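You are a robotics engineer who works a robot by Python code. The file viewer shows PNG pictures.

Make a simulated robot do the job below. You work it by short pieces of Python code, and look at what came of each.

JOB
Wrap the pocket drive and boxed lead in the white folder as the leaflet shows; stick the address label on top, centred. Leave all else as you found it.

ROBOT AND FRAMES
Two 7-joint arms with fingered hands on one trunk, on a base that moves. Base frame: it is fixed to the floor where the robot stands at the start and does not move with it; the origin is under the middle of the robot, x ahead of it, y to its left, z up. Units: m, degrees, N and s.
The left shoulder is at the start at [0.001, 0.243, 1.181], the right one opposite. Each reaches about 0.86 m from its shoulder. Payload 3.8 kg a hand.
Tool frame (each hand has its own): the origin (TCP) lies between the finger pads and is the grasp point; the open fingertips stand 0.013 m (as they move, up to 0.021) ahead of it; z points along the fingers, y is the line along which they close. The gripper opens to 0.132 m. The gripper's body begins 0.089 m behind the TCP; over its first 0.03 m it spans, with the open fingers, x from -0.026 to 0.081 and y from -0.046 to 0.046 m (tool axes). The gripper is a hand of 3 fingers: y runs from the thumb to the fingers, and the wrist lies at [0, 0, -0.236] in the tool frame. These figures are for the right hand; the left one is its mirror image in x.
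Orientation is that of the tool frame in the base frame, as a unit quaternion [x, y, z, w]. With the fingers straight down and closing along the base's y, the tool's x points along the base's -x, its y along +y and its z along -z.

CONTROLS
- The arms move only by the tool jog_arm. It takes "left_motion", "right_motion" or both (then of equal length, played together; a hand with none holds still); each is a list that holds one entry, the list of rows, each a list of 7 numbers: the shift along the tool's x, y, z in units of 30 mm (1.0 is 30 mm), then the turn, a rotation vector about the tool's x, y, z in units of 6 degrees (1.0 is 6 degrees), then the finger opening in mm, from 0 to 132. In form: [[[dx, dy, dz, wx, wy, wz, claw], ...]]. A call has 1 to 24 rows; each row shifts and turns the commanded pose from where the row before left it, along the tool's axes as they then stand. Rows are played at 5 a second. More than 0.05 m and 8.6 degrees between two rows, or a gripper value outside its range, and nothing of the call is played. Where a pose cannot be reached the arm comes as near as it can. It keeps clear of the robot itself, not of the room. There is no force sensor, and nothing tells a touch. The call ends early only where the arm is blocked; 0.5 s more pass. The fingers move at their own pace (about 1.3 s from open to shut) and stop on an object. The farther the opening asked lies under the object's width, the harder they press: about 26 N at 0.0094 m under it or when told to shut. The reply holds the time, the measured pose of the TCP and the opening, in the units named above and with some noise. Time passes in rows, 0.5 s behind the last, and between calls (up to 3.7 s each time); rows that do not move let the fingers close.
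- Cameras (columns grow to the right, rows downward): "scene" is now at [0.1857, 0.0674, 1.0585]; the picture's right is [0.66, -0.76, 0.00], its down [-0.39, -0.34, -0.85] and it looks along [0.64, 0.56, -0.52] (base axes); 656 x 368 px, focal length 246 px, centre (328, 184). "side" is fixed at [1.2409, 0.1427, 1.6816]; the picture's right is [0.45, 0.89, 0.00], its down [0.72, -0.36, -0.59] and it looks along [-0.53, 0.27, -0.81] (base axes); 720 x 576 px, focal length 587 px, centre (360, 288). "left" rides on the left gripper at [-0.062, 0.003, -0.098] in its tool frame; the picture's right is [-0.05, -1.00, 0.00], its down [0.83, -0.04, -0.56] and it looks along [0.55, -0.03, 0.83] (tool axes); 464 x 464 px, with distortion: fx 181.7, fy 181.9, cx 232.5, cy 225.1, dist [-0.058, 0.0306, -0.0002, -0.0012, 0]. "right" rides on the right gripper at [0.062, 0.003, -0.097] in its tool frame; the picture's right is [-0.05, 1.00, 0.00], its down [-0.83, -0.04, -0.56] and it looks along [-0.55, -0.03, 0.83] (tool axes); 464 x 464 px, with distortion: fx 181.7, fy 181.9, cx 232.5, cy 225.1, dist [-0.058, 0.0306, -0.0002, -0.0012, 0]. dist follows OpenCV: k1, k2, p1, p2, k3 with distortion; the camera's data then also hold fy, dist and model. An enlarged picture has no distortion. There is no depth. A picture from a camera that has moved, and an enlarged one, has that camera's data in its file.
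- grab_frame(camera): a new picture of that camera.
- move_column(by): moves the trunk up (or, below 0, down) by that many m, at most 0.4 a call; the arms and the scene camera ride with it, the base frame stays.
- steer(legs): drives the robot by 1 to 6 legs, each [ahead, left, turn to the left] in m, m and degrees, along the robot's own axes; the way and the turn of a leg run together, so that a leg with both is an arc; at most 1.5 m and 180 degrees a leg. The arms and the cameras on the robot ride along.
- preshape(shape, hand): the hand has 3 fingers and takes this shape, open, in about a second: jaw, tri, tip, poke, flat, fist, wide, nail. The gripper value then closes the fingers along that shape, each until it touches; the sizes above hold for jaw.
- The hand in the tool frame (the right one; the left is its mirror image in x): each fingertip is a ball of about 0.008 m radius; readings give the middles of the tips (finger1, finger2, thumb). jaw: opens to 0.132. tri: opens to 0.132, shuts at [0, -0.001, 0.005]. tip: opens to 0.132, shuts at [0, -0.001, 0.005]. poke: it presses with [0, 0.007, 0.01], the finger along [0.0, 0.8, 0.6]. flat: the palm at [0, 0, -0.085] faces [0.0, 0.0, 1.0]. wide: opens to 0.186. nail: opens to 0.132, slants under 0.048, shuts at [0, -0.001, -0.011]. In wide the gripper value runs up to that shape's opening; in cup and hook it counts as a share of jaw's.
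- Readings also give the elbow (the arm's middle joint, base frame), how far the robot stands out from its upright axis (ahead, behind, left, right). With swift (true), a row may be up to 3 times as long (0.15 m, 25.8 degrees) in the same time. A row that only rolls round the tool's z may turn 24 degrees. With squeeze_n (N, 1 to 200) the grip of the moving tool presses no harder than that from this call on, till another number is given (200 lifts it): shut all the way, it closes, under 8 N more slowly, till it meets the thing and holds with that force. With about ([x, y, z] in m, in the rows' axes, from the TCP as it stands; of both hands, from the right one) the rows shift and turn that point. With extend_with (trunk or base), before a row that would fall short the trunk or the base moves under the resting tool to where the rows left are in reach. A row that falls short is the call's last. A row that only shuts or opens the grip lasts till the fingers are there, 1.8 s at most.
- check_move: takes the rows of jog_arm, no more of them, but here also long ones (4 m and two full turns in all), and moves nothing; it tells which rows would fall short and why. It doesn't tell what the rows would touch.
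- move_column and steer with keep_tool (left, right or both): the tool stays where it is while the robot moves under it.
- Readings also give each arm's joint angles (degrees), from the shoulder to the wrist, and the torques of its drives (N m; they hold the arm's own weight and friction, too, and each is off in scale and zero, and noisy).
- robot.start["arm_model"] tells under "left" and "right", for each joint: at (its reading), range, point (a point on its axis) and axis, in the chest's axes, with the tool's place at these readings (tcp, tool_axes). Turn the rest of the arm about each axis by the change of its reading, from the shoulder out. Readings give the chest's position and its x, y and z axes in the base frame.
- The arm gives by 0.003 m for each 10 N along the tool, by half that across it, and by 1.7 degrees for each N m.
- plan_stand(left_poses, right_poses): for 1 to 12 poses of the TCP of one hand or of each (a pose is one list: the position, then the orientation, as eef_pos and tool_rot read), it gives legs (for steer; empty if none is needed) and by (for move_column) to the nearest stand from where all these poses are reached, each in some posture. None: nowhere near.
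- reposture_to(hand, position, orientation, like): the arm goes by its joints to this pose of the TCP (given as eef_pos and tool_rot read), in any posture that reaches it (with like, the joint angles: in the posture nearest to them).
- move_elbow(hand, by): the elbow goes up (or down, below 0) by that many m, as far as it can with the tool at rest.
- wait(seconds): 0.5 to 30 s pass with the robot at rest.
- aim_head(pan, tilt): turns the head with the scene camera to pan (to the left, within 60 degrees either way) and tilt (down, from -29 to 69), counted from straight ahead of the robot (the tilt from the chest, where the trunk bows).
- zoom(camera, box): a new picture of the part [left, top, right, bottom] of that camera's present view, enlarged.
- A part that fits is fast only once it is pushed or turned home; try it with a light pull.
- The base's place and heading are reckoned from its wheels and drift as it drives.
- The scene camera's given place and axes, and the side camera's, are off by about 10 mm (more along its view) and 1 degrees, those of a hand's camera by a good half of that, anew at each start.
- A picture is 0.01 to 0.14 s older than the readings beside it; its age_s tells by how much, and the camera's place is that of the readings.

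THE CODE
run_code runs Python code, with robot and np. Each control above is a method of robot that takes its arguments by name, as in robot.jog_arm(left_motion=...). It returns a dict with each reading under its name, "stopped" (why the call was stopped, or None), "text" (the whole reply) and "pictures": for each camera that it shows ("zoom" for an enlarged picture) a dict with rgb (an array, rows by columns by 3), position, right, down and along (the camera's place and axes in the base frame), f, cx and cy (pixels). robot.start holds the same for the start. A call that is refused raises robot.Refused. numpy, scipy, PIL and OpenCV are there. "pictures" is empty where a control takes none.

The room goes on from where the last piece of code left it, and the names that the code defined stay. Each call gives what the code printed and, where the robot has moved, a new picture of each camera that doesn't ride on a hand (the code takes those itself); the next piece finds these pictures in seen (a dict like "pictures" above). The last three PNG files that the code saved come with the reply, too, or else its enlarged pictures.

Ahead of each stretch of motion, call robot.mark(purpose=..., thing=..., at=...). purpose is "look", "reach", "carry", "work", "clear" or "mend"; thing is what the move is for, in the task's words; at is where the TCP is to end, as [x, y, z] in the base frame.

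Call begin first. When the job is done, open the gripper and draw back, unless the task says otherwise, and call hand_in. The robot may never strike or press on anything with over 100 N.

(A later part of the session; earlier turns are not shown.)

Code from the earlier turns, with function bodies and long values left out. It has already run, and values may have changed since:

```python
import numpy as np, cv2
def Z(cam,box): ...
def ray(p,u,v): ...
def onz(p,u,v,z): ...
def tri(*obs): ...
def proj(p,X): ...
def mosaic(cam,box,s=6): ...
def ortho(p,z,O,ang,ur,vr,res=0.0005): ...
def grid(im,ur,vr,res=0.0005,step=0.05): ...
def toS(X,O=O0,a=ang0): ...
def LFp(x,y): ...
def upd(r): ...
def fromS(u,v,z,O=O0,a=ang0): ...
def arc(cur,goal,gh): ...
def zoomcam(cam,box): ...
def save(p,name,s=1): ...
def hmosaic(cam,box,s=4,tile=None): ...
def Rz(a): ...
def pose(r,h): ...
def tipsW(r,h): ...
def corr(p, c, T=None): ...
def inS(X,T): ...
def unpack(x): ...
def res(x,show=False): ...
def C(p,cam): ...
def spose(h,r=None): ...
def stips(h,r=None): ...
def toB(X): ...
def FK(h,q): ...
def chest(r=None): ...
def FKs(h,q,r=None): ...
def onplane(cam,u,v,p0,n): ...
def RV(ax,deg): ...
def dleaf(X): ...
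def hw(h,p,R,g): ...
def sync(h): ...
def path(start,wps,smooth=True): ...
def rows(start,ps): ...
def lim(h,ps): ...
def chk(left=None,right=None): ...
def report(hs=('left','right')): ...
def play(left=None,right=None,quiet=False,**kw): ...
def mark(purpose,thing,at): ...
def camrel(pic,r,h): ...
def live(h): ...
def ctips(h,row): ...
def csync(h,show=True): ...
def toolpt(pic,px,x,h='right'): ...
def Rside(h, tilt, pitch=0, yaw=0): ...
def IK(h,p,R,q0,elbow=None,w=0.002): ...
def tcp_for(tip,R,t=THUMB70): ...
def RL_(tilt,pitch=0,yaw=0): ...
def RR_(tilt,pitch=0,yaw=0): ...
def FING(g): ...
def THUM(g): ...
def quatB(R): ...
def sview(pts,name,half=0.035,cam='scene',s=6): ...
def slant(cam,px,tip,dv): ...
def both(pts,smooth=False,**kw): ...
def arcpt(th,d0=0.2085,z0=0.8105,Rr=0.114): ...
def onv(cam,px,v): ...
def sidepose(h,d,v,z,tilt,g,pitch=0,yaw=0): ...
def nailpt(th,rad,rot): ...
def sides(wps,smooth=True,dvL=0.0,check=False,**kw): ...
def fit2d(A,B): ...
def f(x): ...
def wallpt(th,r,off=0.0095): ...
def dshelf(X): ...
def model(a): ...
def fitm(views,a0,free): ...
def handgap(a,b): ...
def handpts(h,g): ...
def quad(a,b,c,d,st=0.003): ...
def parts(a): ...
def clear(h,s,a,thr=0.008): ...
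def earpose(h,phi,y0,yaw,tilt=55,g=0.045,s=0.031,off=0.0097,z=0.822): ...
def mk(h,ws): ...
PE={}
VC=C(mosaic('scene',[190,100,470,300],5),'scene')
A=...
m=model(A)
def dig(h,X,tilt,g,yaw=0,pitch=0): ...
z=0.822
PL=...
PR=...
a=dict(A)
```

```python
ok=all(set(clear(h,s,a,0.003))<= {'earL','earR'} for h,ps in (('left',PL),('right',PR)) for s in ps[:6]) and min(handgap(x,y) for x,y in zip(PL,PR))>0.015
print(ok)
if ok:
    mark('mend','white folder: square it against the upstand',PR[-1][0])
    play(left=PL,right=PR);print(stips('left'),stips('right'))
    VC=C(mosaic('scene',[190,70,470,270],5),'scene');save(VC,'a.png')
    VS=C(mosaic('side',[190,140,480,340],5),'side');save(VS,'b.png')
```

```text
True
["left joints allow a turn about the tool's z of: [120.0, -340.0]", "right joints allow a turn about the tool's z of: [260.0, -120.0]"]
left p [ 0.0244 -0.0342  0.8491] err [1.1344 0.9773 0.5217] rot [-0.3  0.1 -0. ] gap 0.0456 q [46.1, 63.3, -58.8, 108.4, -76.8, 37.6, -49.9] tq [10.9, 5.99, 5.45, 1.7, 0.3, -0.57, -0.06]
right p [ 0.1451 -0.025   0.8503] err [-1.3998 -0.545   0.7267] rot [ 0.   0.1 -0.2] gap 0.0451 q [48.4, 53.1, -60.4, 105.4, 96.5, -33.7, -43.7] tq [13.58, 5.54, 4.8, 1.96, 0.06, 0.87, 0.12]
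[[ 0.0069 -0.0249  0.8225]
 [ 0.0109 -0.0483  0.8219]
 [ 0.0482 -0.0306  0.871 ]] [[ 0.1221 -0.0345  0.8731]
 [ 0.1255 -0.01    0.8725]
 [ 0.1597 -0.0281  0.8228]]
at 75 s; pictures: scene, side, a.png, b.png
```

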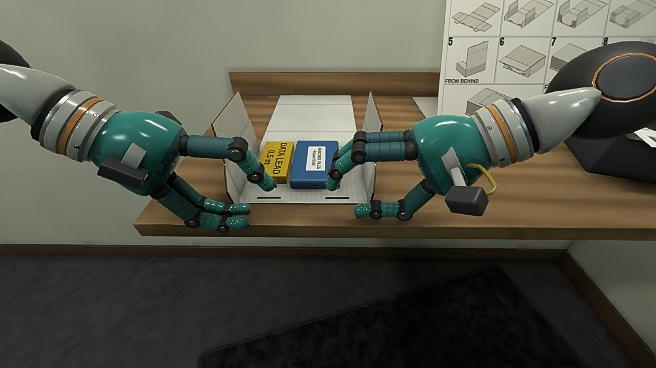

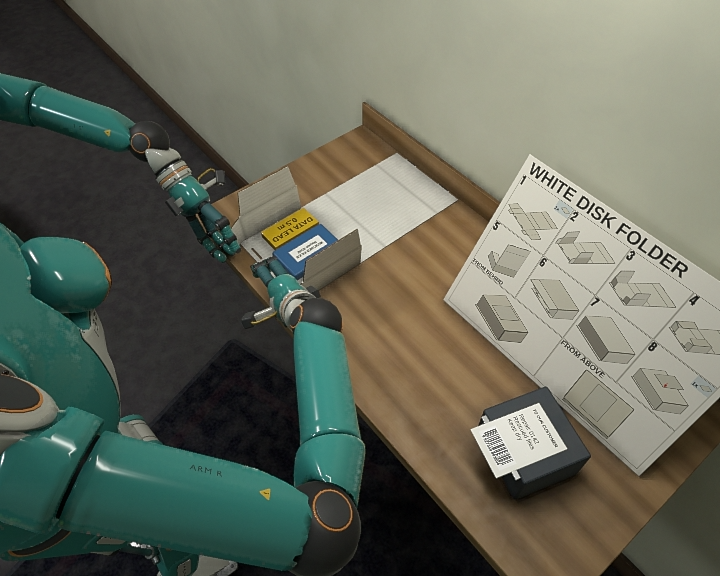

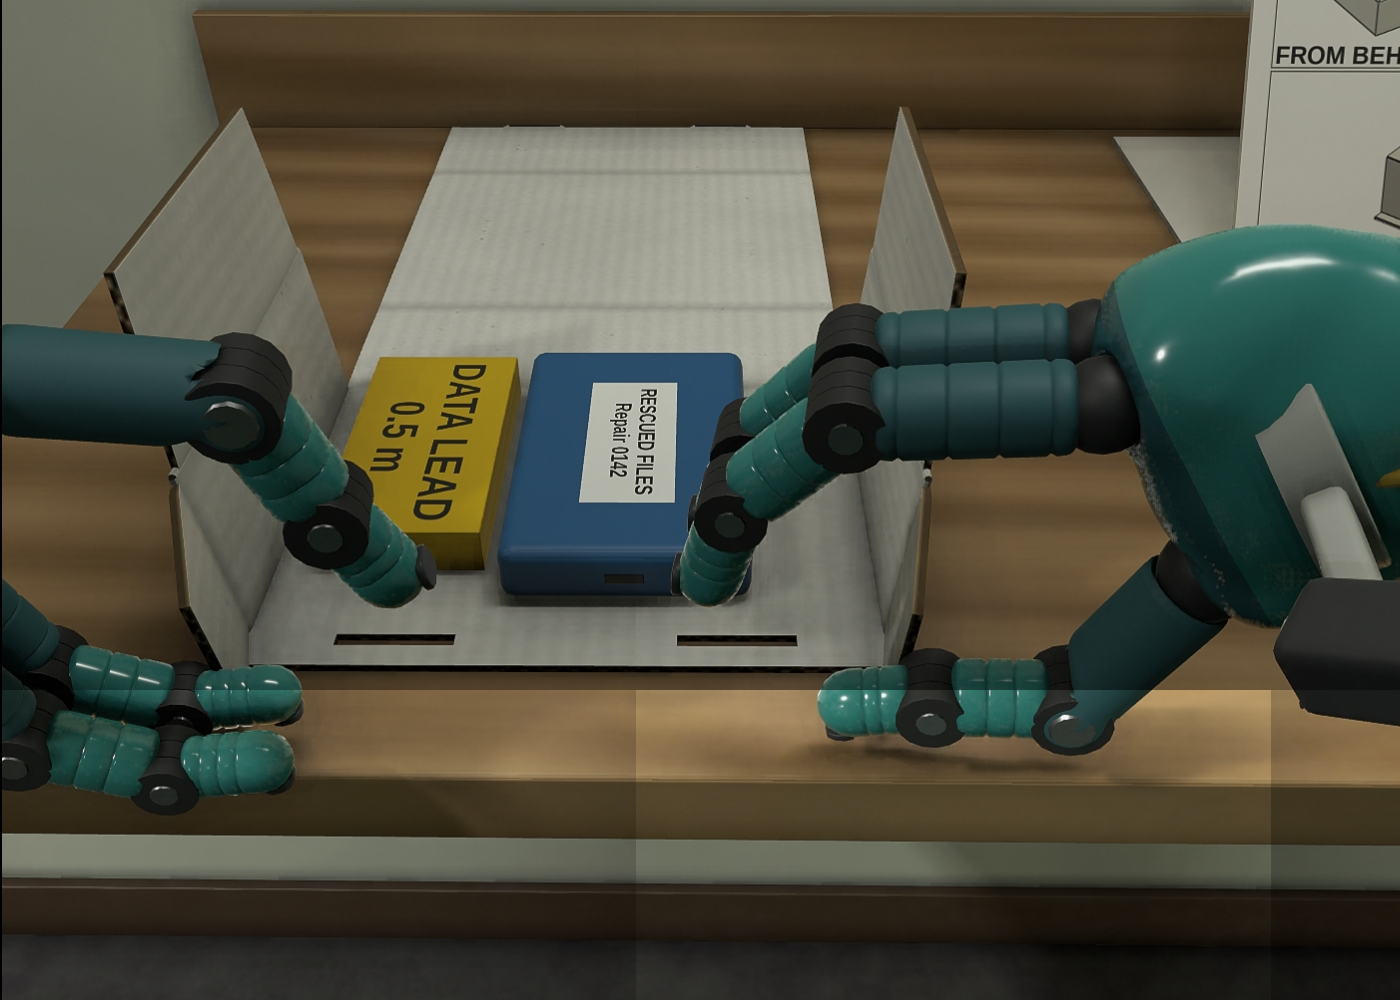

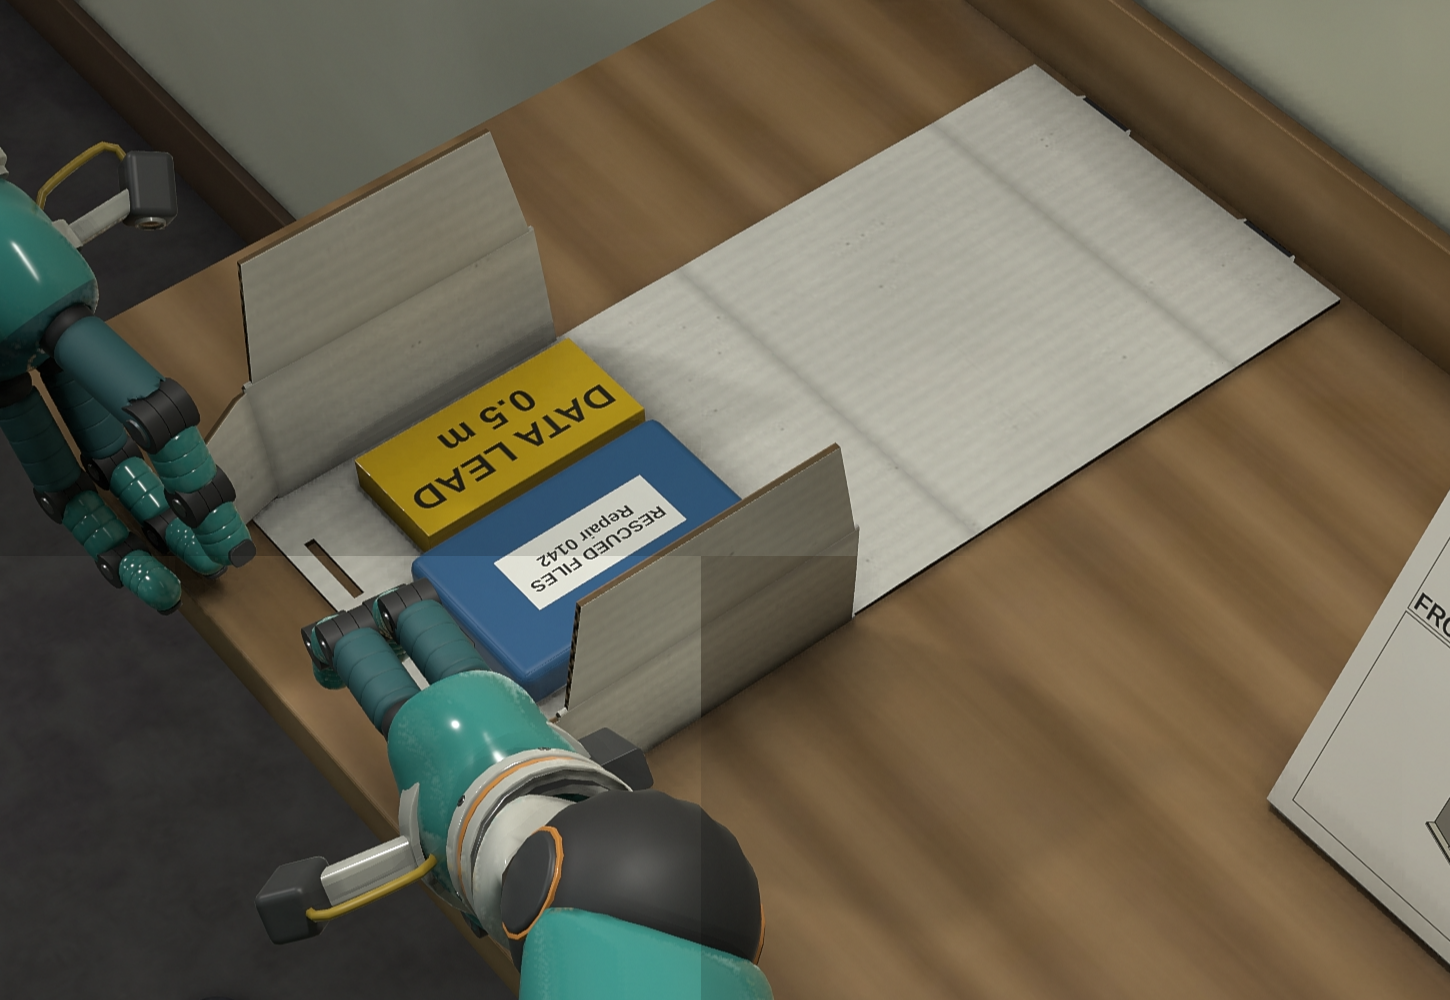

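```python
A=fitm([(VC,dict(Lflap_f=(115,275),Lflap_b=(242,108),Lwall_b=(301,248),Lear_out=(187,607),Rear_out=(913,616),Rflap_f=(956,274),Rflap_b=(901,107),Lend=(452,127),Rend=(803,128),Rwall_b=(871,248))),(VS,dict(Lend=(1035,65),Rend=(1340,299),Lflap_f=(242,264),Lflap_b=(490,132),Lwall_b=(533,227),Rflap_b=(835,443),Rflap_f=(577,601)))],dict(x=-0.01,y=0.006,yaw=0,wL=85,wR=86),['x','y','yaw','wL','wR','eL','eR','fL','fR'])
print(onz(VC,335,634,0.8035),onz(VC,797,636,0.8035),onz(VC,500,665,0.8035))
UC=0.0962+A['x'];Y0=A['y']
csync('left');csync('right')
PE={}
for h in ('left','right'):
    p,R,g=earpose(h,0,Y0,14,off=0.012,s=0.039+0.012)
    PE[h]=mk(h,[((p,R,g),3),(earpose(h,5,Y0,18,off=0.012,s=0.029),2),(earpose(h,20,Y0,23,s=0.028),2),(earpose(h,35,Y0,29,s=0.028),1),(earpose(h,50,Y0,35,s=0.028),1),(earpose(h,65,Y0,42,s=0.028),1)])
    print(h,lim(h,PE[h]),[clear(h,s,A) for s in PE[h][:6]])
chk(**{h:PE[h]+path(PE[h][-1],[(*earpose(h,135,Y0,65),6)]) for h in PE})
```

```text
{'x': -0.0173, 'y': 0.0039, 'yaw': 0.2, 'wL': 83.3, 'wR': 85.0, 'eL': 14.7, 'eR': 7.1, 'fL': 1.9, 'fR': 1.4} max res 3.6
[0.0095 0.0167 0.8035] [0.1485 0.0172 0.8035] [0.0609 0.0041 0.8035]
left csync dp [0.0627 0.0916 0.071 ] dR [ 0.   -0.01 -0.  ]
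right csync dp [-0.4764  0.1586 -0.1938] dR [ 0.02 -0.01  0.02]
left (np.float64(0.019), np.float64(7.0), 10) [{'earL': (2.8, 18)}, {}, {}, {}, {}, {'earL': (3.1, 18)}]
right (np.float64(0.0152), np.float64(7.0), 10) [{'earR': (1.9, 36)}, {}, {}, {'earR': (7.1, 36)}, {'earR': (3.3, 36)}, {'earR': (-1.9, 36)}]
every row is in reach
left fingertips at the last pose, as now bent (base frame): [[0.464, 0.293, 0.822], [0.488, 0.289, 0.821], [0.484, 0.33, 0.871]]
right fingertips at the last pose, as now bent (base frame): [[0.572, 0.347, 0.873], [0.591, 0.361, 0.872], [0.605, 0.325, 0.821]]
at 75 s; pictures: scene, side
```

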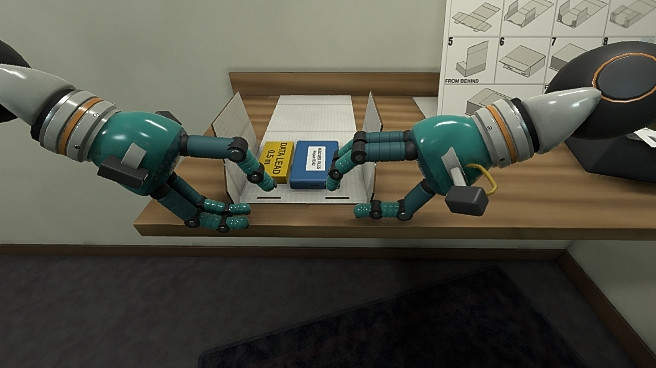

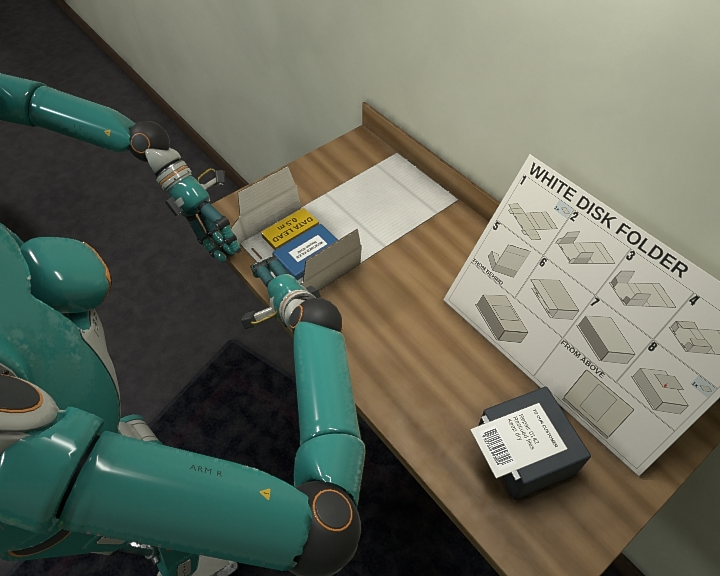

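```python
Y0=0.0055
PE={}
for h in ('left','right'):
    PE[h]=mk(h,[(earpose(h,0,Y0,14,off=0.012,s=0.053),3),(earpose(h,3,Y0,18,off=0.012,s=0.028),2),(earpose(h,20,Y0,23,s=0.027),2),(earpose(h,35,Y0,29,s=0.027),1),(earpose(h,50,Y0,35,s=0.027),1),(earpose(h,65,Y0,42,s=0.028),2)])
mark('work','white folder: ears',earpose('right',135,Y0,65)[0])
play(**PE);print(stips('left'),stips('right'))
VC=C(mosaic('scene',[190,70,470,270],5),'scene');save(VC,'a.png')
VS=C(mosaic('side',[190,140,480,340],5),'side');save(VS,'b.png')
```

```text
["left joints allow a turn about the tool's z of: [230.0, -210.0]", "right joints allow a turn about the tool's z of: [150.0, -320.0]"]
left p [ 0.0246 -0.0004  0.8504] err [ 1.015  -0.4577  1.8217] rot [-0.  0.  0.] gap 0.0451 q [35.9, 57.8, -51.4, 121.0, -140.9, 40.0, 23.7] tq [9.86, 5.35, 5.84, 3.19, -0.29, -1.16, -0.08]
right p [0.1449 0.0057 0.8509] err [ 1.9029 -2.5369  1.3267] rot [-0.2  0.1 -0.4] gap 0.045 q [33.4, 42.1, -48.1, 117.4, 29.3, -45.5, 22.6] tq [11.72, 2.22, 4.28, 2.96, -0.47, 1.97, 0.07]
[[ 0.0052 -0.0022  0.8245]
 [ 0.0212 -0.0195  0.8232]
 [ 0.0423  0.0158  0.8723]] [[ 0.1206  0.0108  0.8737]
 [ 0.1372  0.0292  0.873 ]
 [ 0.1553 -0.0053  0.8234]]
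at 78 s; pictures: scene, side, a.png, b.png
```

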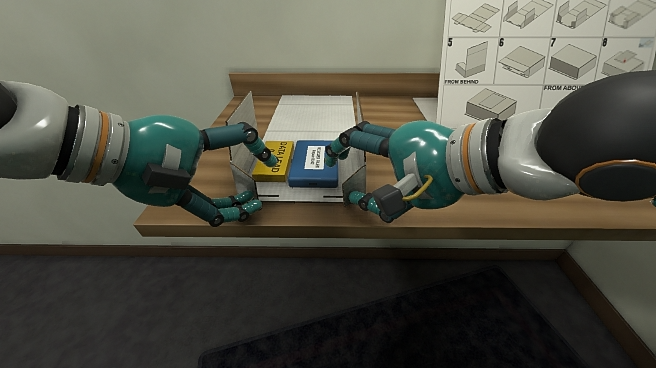

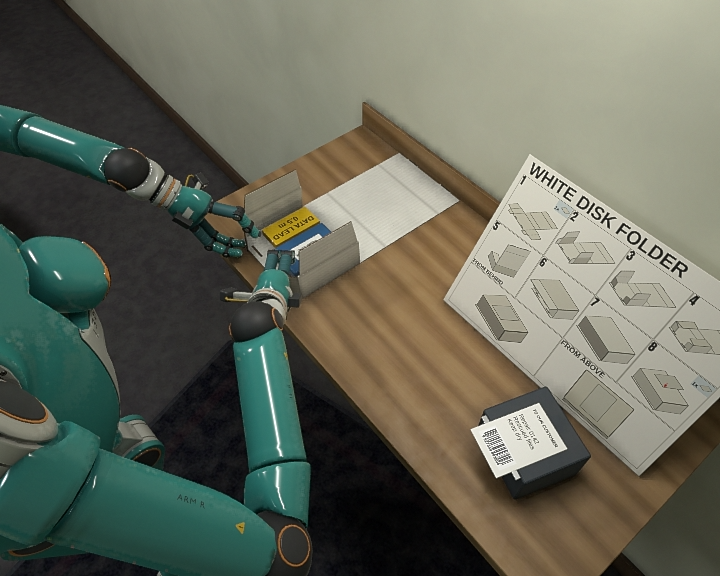

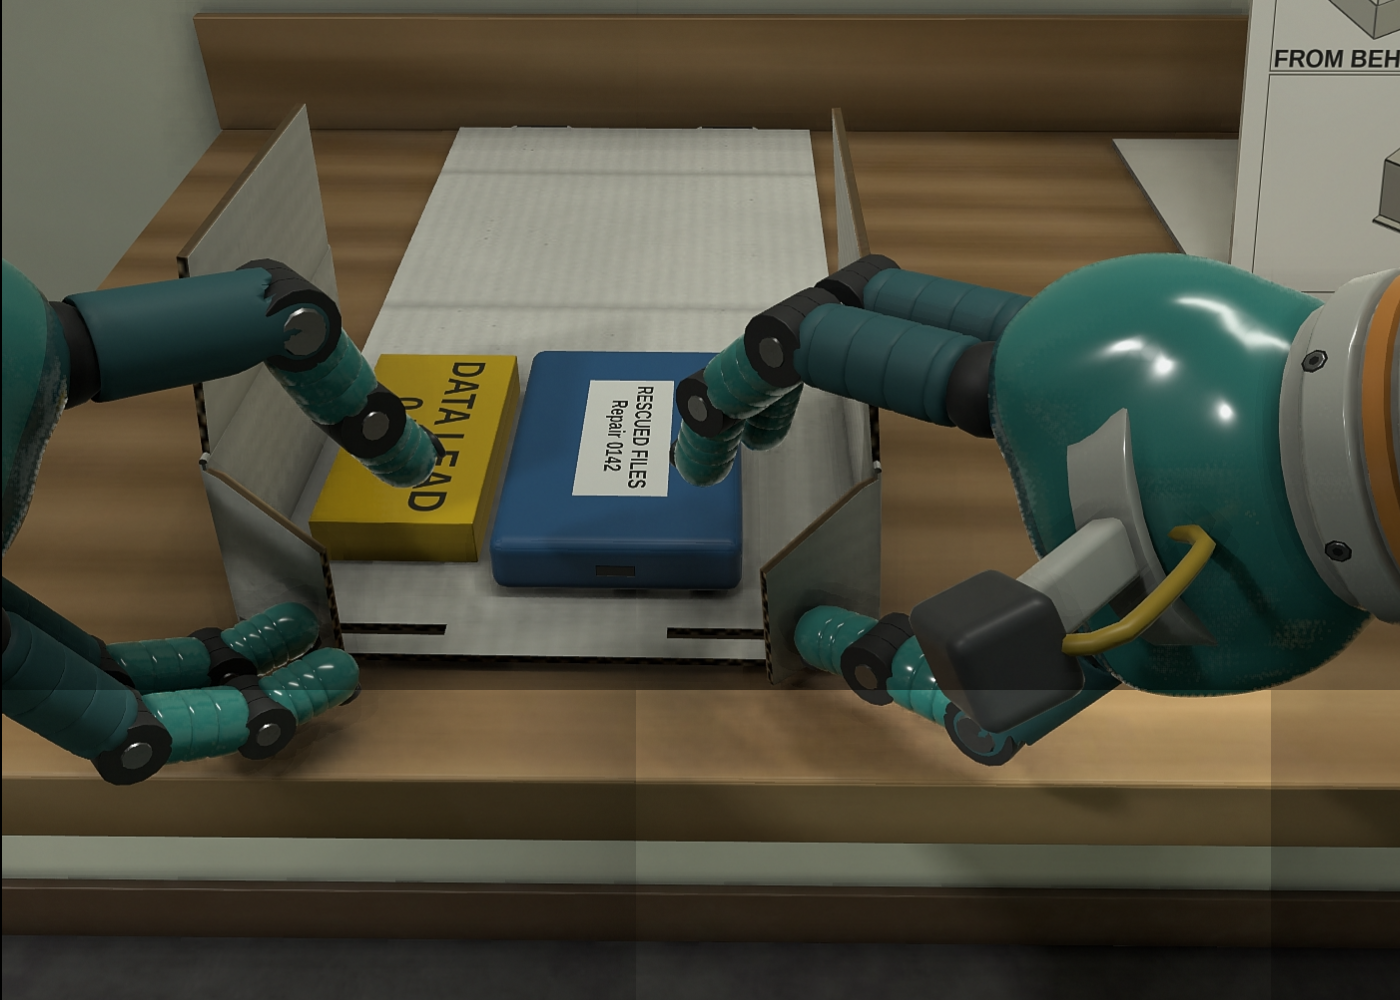

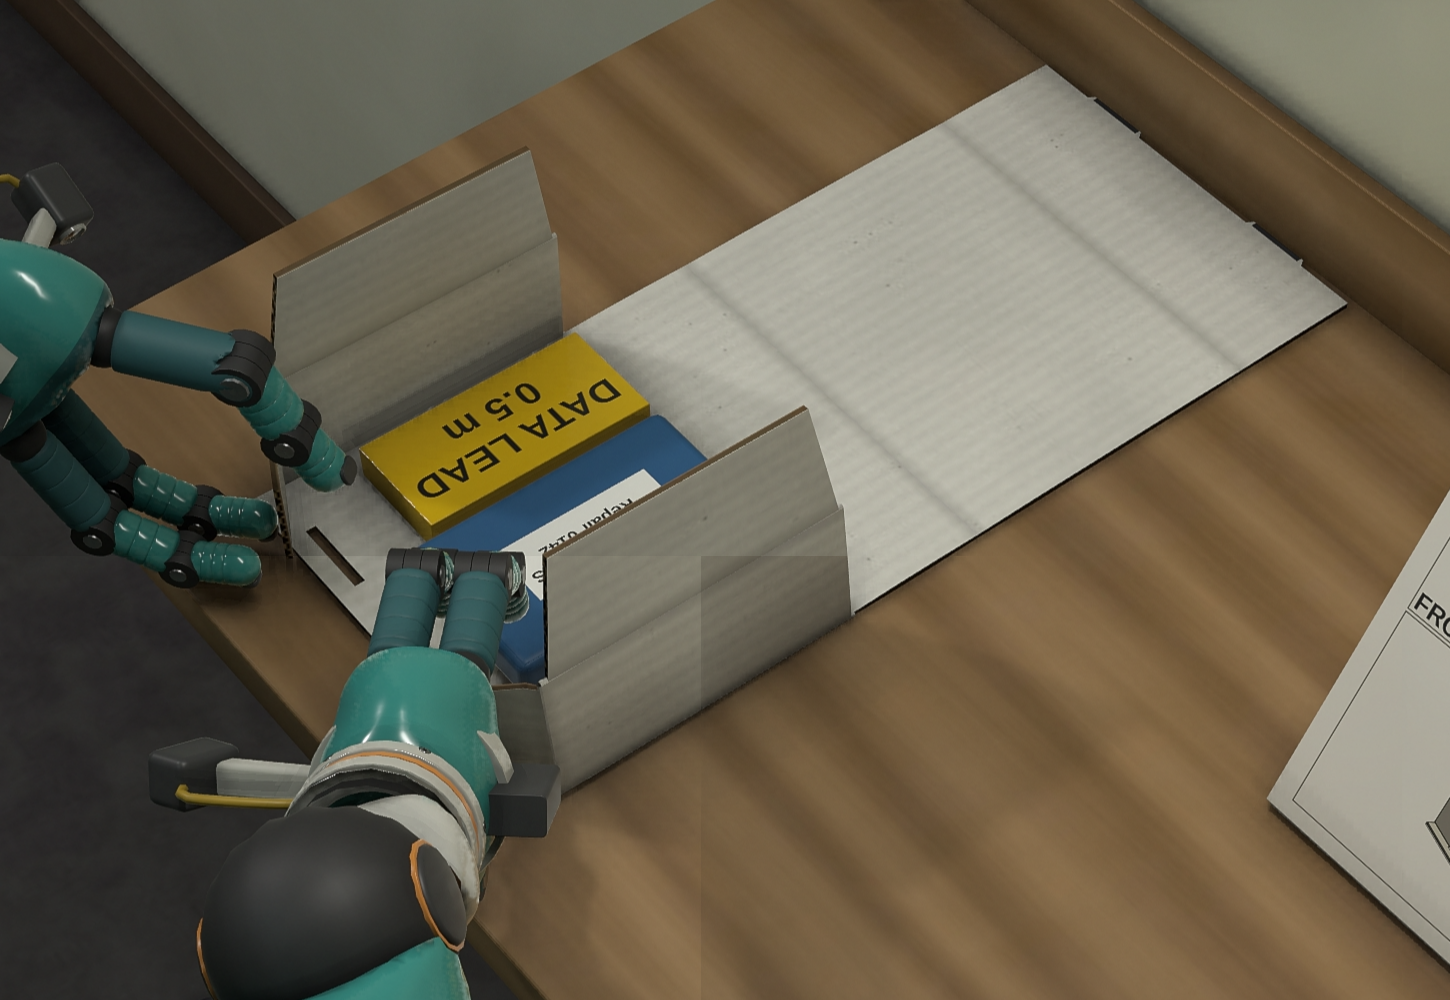

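```python
A=fitm([(VC,dict(Lflap_f=(189,259),Lflap_b=(306,104),Lwall_b=(330,244),Lwall_f=(210,461),Lear_out=(329,550),Rear_out=(761,569),Rear_in=(767,680),Rwall_f=(872,466),Rflap_b=(832,109),Lend=(460,127),Rend=(809,130))),(VS,dict(Lend=(1046,65),Rend=(1347,305),Lflap_f=(277,277),Lflap_b=(530,151),Lwall_b=(556,235),Rflap_b=(804,406),Rflap_f=(544,556),Rwall_b=(840,505)))],dict(x=-0.017,y=0.006,yaw=0,wL=95,wR=96,eL=55,eR=55),['x','y','z','pitch','yaw','wL','wR','eL','eR','fL','fR','b'])
m=model(A)
for k in ('Llip','Rlip','Lear_in','Rear_in','Lback','Lend'): print(k,m[k])
print(onz(VC,446,625,0.8035),onz(VC,668,628,0.8035),onz(VC,500,655,0.8035))
RMx=hmosaic('right',[100,100,330,330],4);save(RMx,'a.png');save(hmosaic('left',[100,100,330,330],4),'b.png')
```

```text
{'x': -0.0195, 'y': 0.0067, 'yaw': -0.7, 'wL': 93.8, 'wR': 94.7, 'eL': 64.0, 'eR': 54.5, 'z': 0.0013, 'pitch': -0.9, 'fL': 0.7, 'fR': 2.1, 'b': 0.8} max res 5.2
Llip [-0.0204  0.0078  0.806 ]
Rlip [0.172  0.0056 0.806 ]
Lear_in [0.0154 0.0048 0.8061]
Rear_in [ 0.1392 -0.0022  0.8059]
Lback [-0.0187  0.1588  0.8036]
Lend [-0.0156  0.4238  0.8031]
[0.042  0.0222 0.8035] [0.1098 0.0215 0.8035] [0.0602 0.0094 0.8035]
at 78 s; pictures: a.png, b.png
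```

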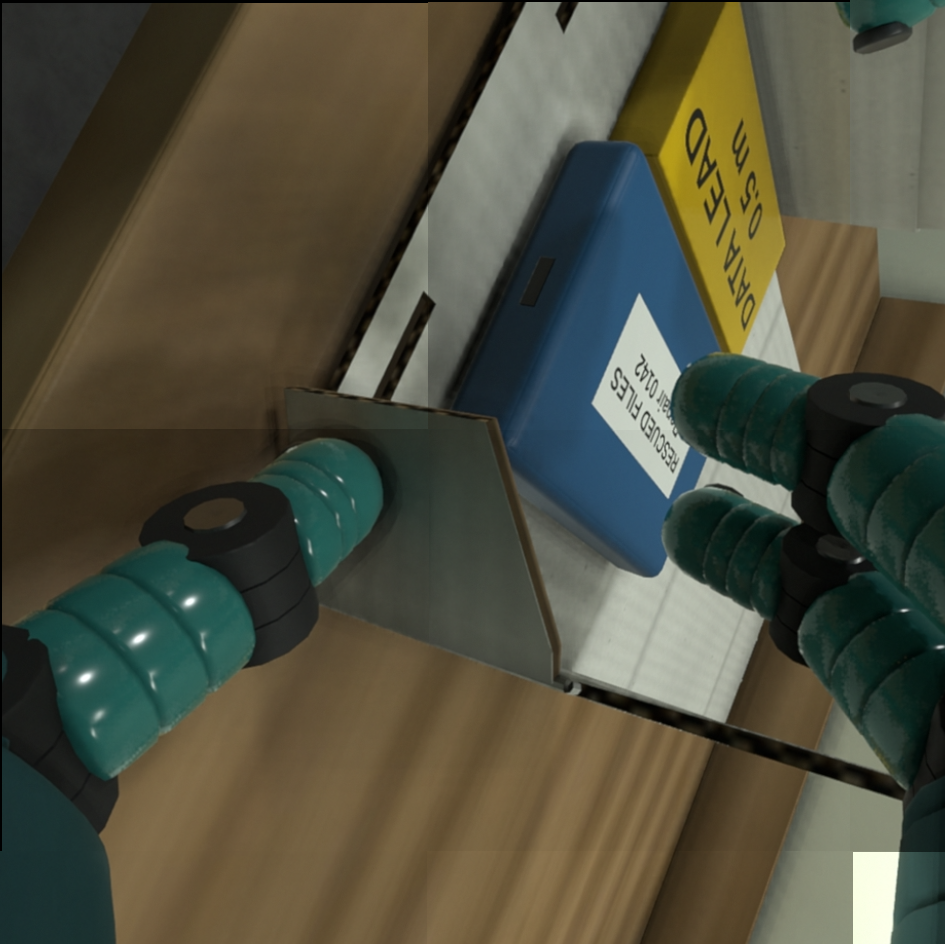

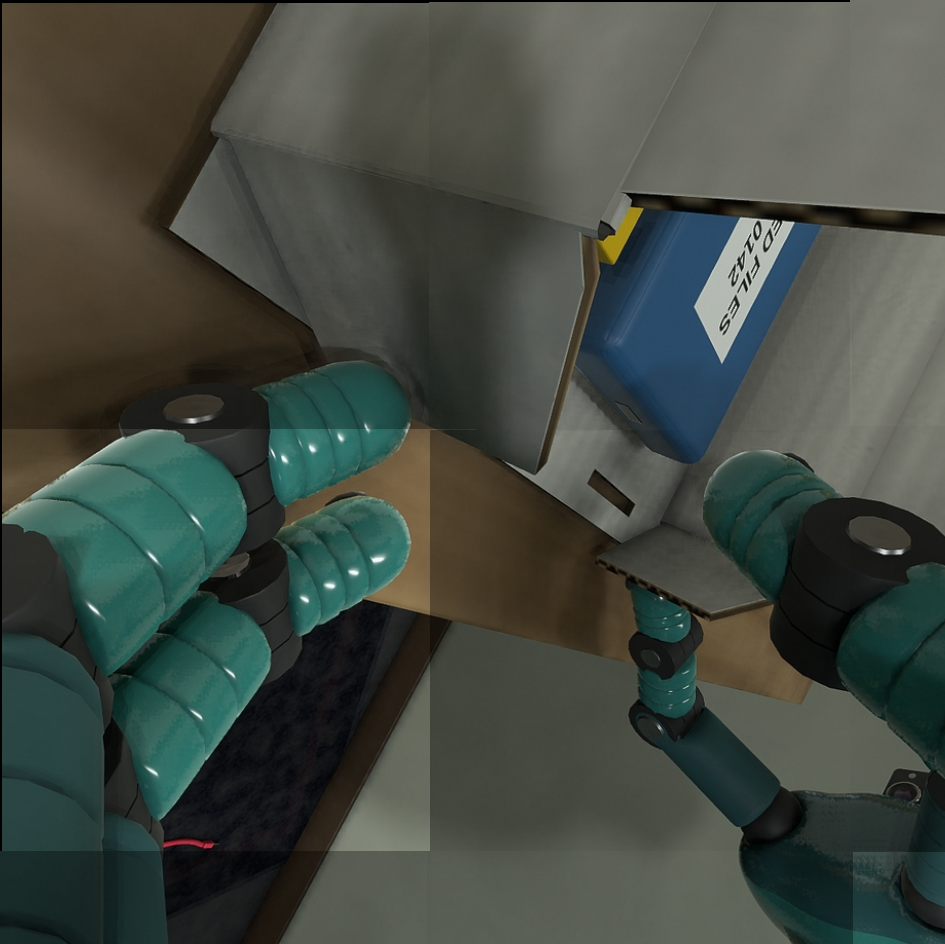

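```python
UC=0.0768;Y0=0.007
PE={h:mk(h,[(earpose(h,78,Y0,48,s=0.0255,z=0.821),2),(earpose(h,90,Y0,53,s=0.026,z=0.820),1),(earpose(h,102,Y0,57,s=0.027,z=0.819),2)]) for h in ('left','right')}
play(**PE);print(stips('left'),stips('right'))
VC=C(mosaic('scene',[190,70,470,270],5),'scene');save(VC,'a.png')
save(hmosaic('left',[100,100,330,330],4),'b.png')
```

```text
["left joints allow a turn about the tool's z of: [230.0, -160.0]", "right joints allow a turn about the tool's z of: [100.0, -330.0]"]
left p [0.0252 0.0215 0.8468] err [ 0.0189 -1.8056  1.2217] rot [-0.2 -0.1  0.2] gap 0.0456 q [31.5, 47.2, -45.5, 121.2, -157.5, 54.9, 37.4] tq [8.41, 4.39, 5.47, 3.59, -0.64, -0.54, 0.0]
right p [0.1404 0.0278 0.847 ] err [ 1.2592 -1.1387  0.4267] rot [-0.3  0.2  0.2] gap 0.0442 q [29.5, 30.6, -44.3, 116.3, 11.6, -57.8, 33.0] tq [11.62, 1.82, 3.97, 2.8, -0.66, 0.99, -0.04]
[[0.0069 0.0147 0.8209]
 [0.0269 0.0021 0.8196]
 [0.0379 0.0418 0.8687]] [[0.1181 0.0389 0.8697]
 [0.1388 0.0526 0.869 ]
 [0.1477 0.0169 0.8201]]
at 80 s; pictures: scene, side, a.png, b.png
```

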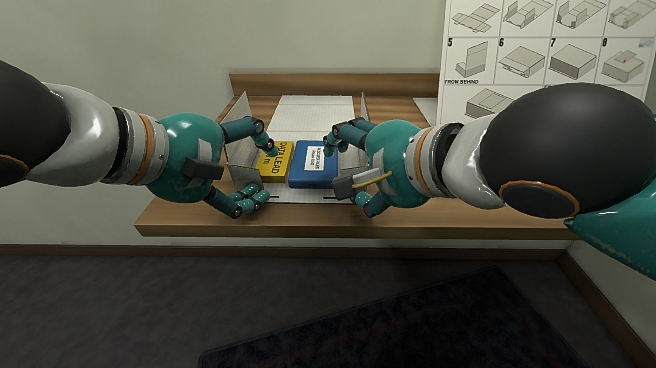

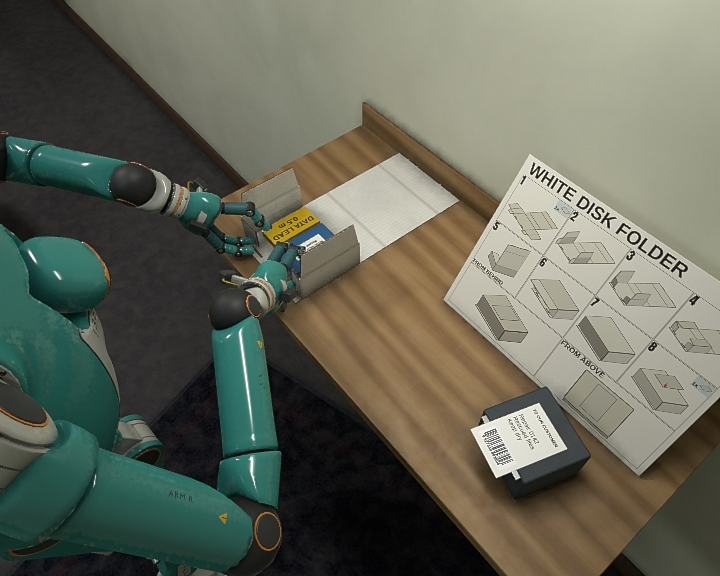

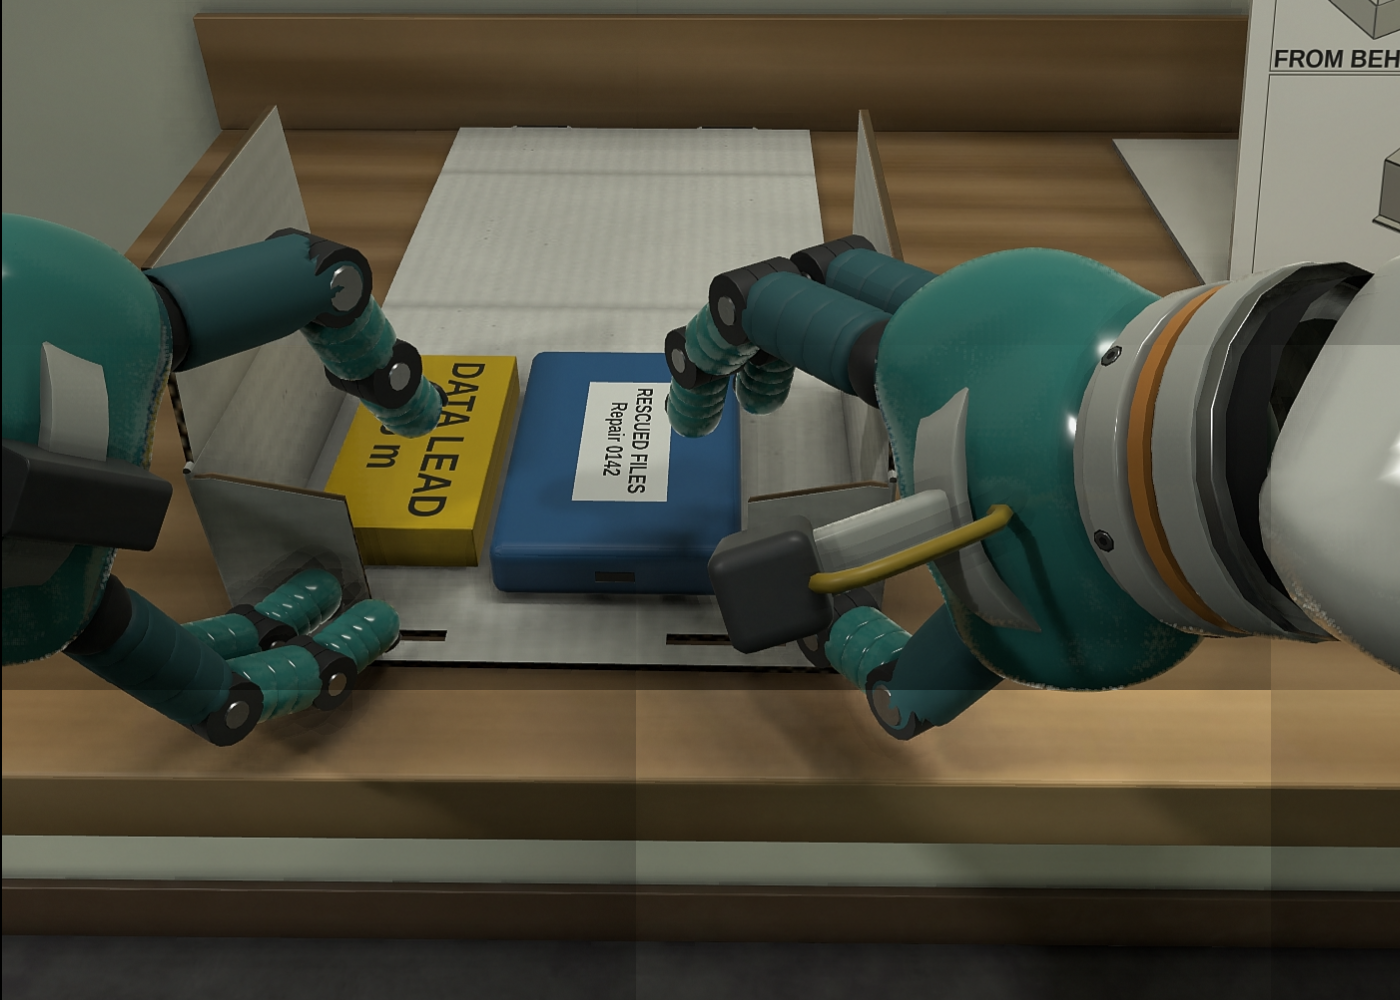

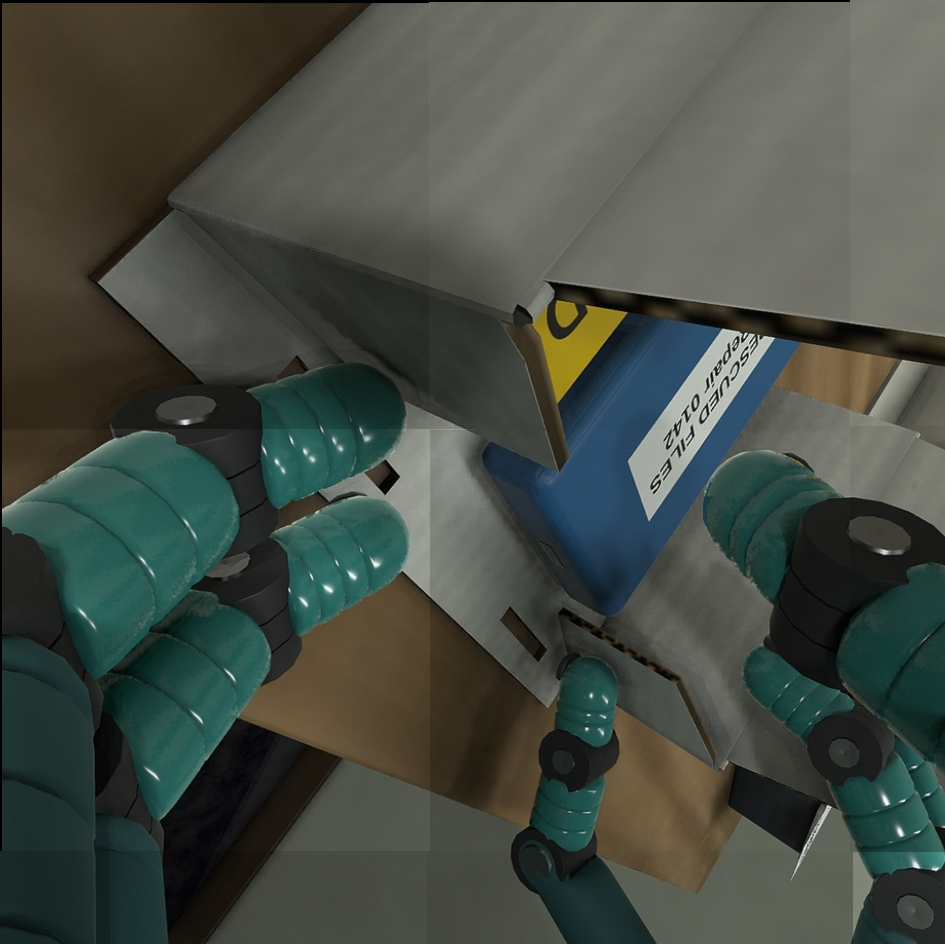

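```python
PE={h:mk(h,[(earpose(h,120,Y0,60,s=0.028,z=0.819),2),(earpose(h,139,Y0,62,s=0.029,z=0.819),2)]) for h in ('left','right')}
chk(**PE);play(**PE);print(stips('left'),stips('right'))
save(hmosaic('left',[100,100,330,330],4),'b.png')
mark('clear','white folder: ears',earpose('right',60,Y0-0.01,40)[0])
PE={h:mk(h,[(earpose(h,100,Y0,56,s=0.027,z=0.82),2),(earpose(h,60,Y0-0.012,42,s=0.024,z=0.826),2)]) for h in ('left','right')}
play(**PE)
VC=C(mosaic('scene',[190,70,470,270],5),'scene');save(VC,'a.png')
VS=C(mosaic('side',[190,140,480,340],5),'side');save(VS,'c.png')
```

```text
every row is in reach
left fingertips at the last pose, as now bent (base frame): [[0.459, 0.296, 0.82], [0.483, 0.29, 0.818], [0.481, 0.331, 0.868]]
right fingertips at the last pose, as now bent (base frame): [[0.571, 0.349, 0.87], [0.589, 0.364, 0.869], [0.604, 0.33, 0.82]]
["left joints allow a turn about the tool's z of: [230.0, -180.0]", "right joints allow a turn about the tool's z of: [90.0, -330.0]"]
left p [0.0213 0.0416 0.8463] err [ 0.9778 -2.673   0.7217] rot [-0.2 -0.4 -0.3] gap 0.0464 q [32.2, 44.4, -44.2, 118.4, -159.7, 57.3, 39.6] tq [9.62, 4.75, 5.9, 2.7, -0.83, -0.56, -0.07]
right p [0.1421 0.0461 0.8486] err [-2.2717 -2.8982  2.0267] rot [-0.1  0.2 -0.1] gap 0.0447 q [29.8, 27.2, -42.9, 113.7, 7.4, -60.4, 35.5] tq [12.04, 2.26, 4.11, 2.5, -0.97, 0.75, 0.0]
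[[0.0032 0.0333 0.8187]
 [0.0247 0.0225 0.8191]
 [0.0323 0.0629 0.8682]] [[0.121  0.0591 0.8714]
 [0.1428 0.0709 0.8707]
 [0.149  0.033  0.8198]]
["left joints allow a turn about the tool's z of: [230.0, -210.0]", "right joints allow a turn about the tool's z of: [150.0, -320.0]"]
left p [ 0.0166 -0.0098  0.8518] err [ 0.1759  0.4979 -0.7783] rot [ 0.2  0.1 -0.1] gap 0.0454 q [33.8, 59.0, -49.9, 122.8, -140.8, 40.1, 22.8] tq [8.37, 6.44, 5.25, 2.97, -0.06, -0.72, 0.0]
right p [ 0.1459 -0.0035  0.8547] err [-0.0543 -1.4406  1.1267] rot [ 0.2 -0.1 -0.1] gap 0.0447 q [31.7, 42.1, -47.1, 119.7, 28.5, -46.8, 22.0] tq [11.23, 4.54, 3.52, 3.5, -0.25, 1.06, 0.05]
at 83 s; pictures: scene, side, b.png, a.png, c.png
```

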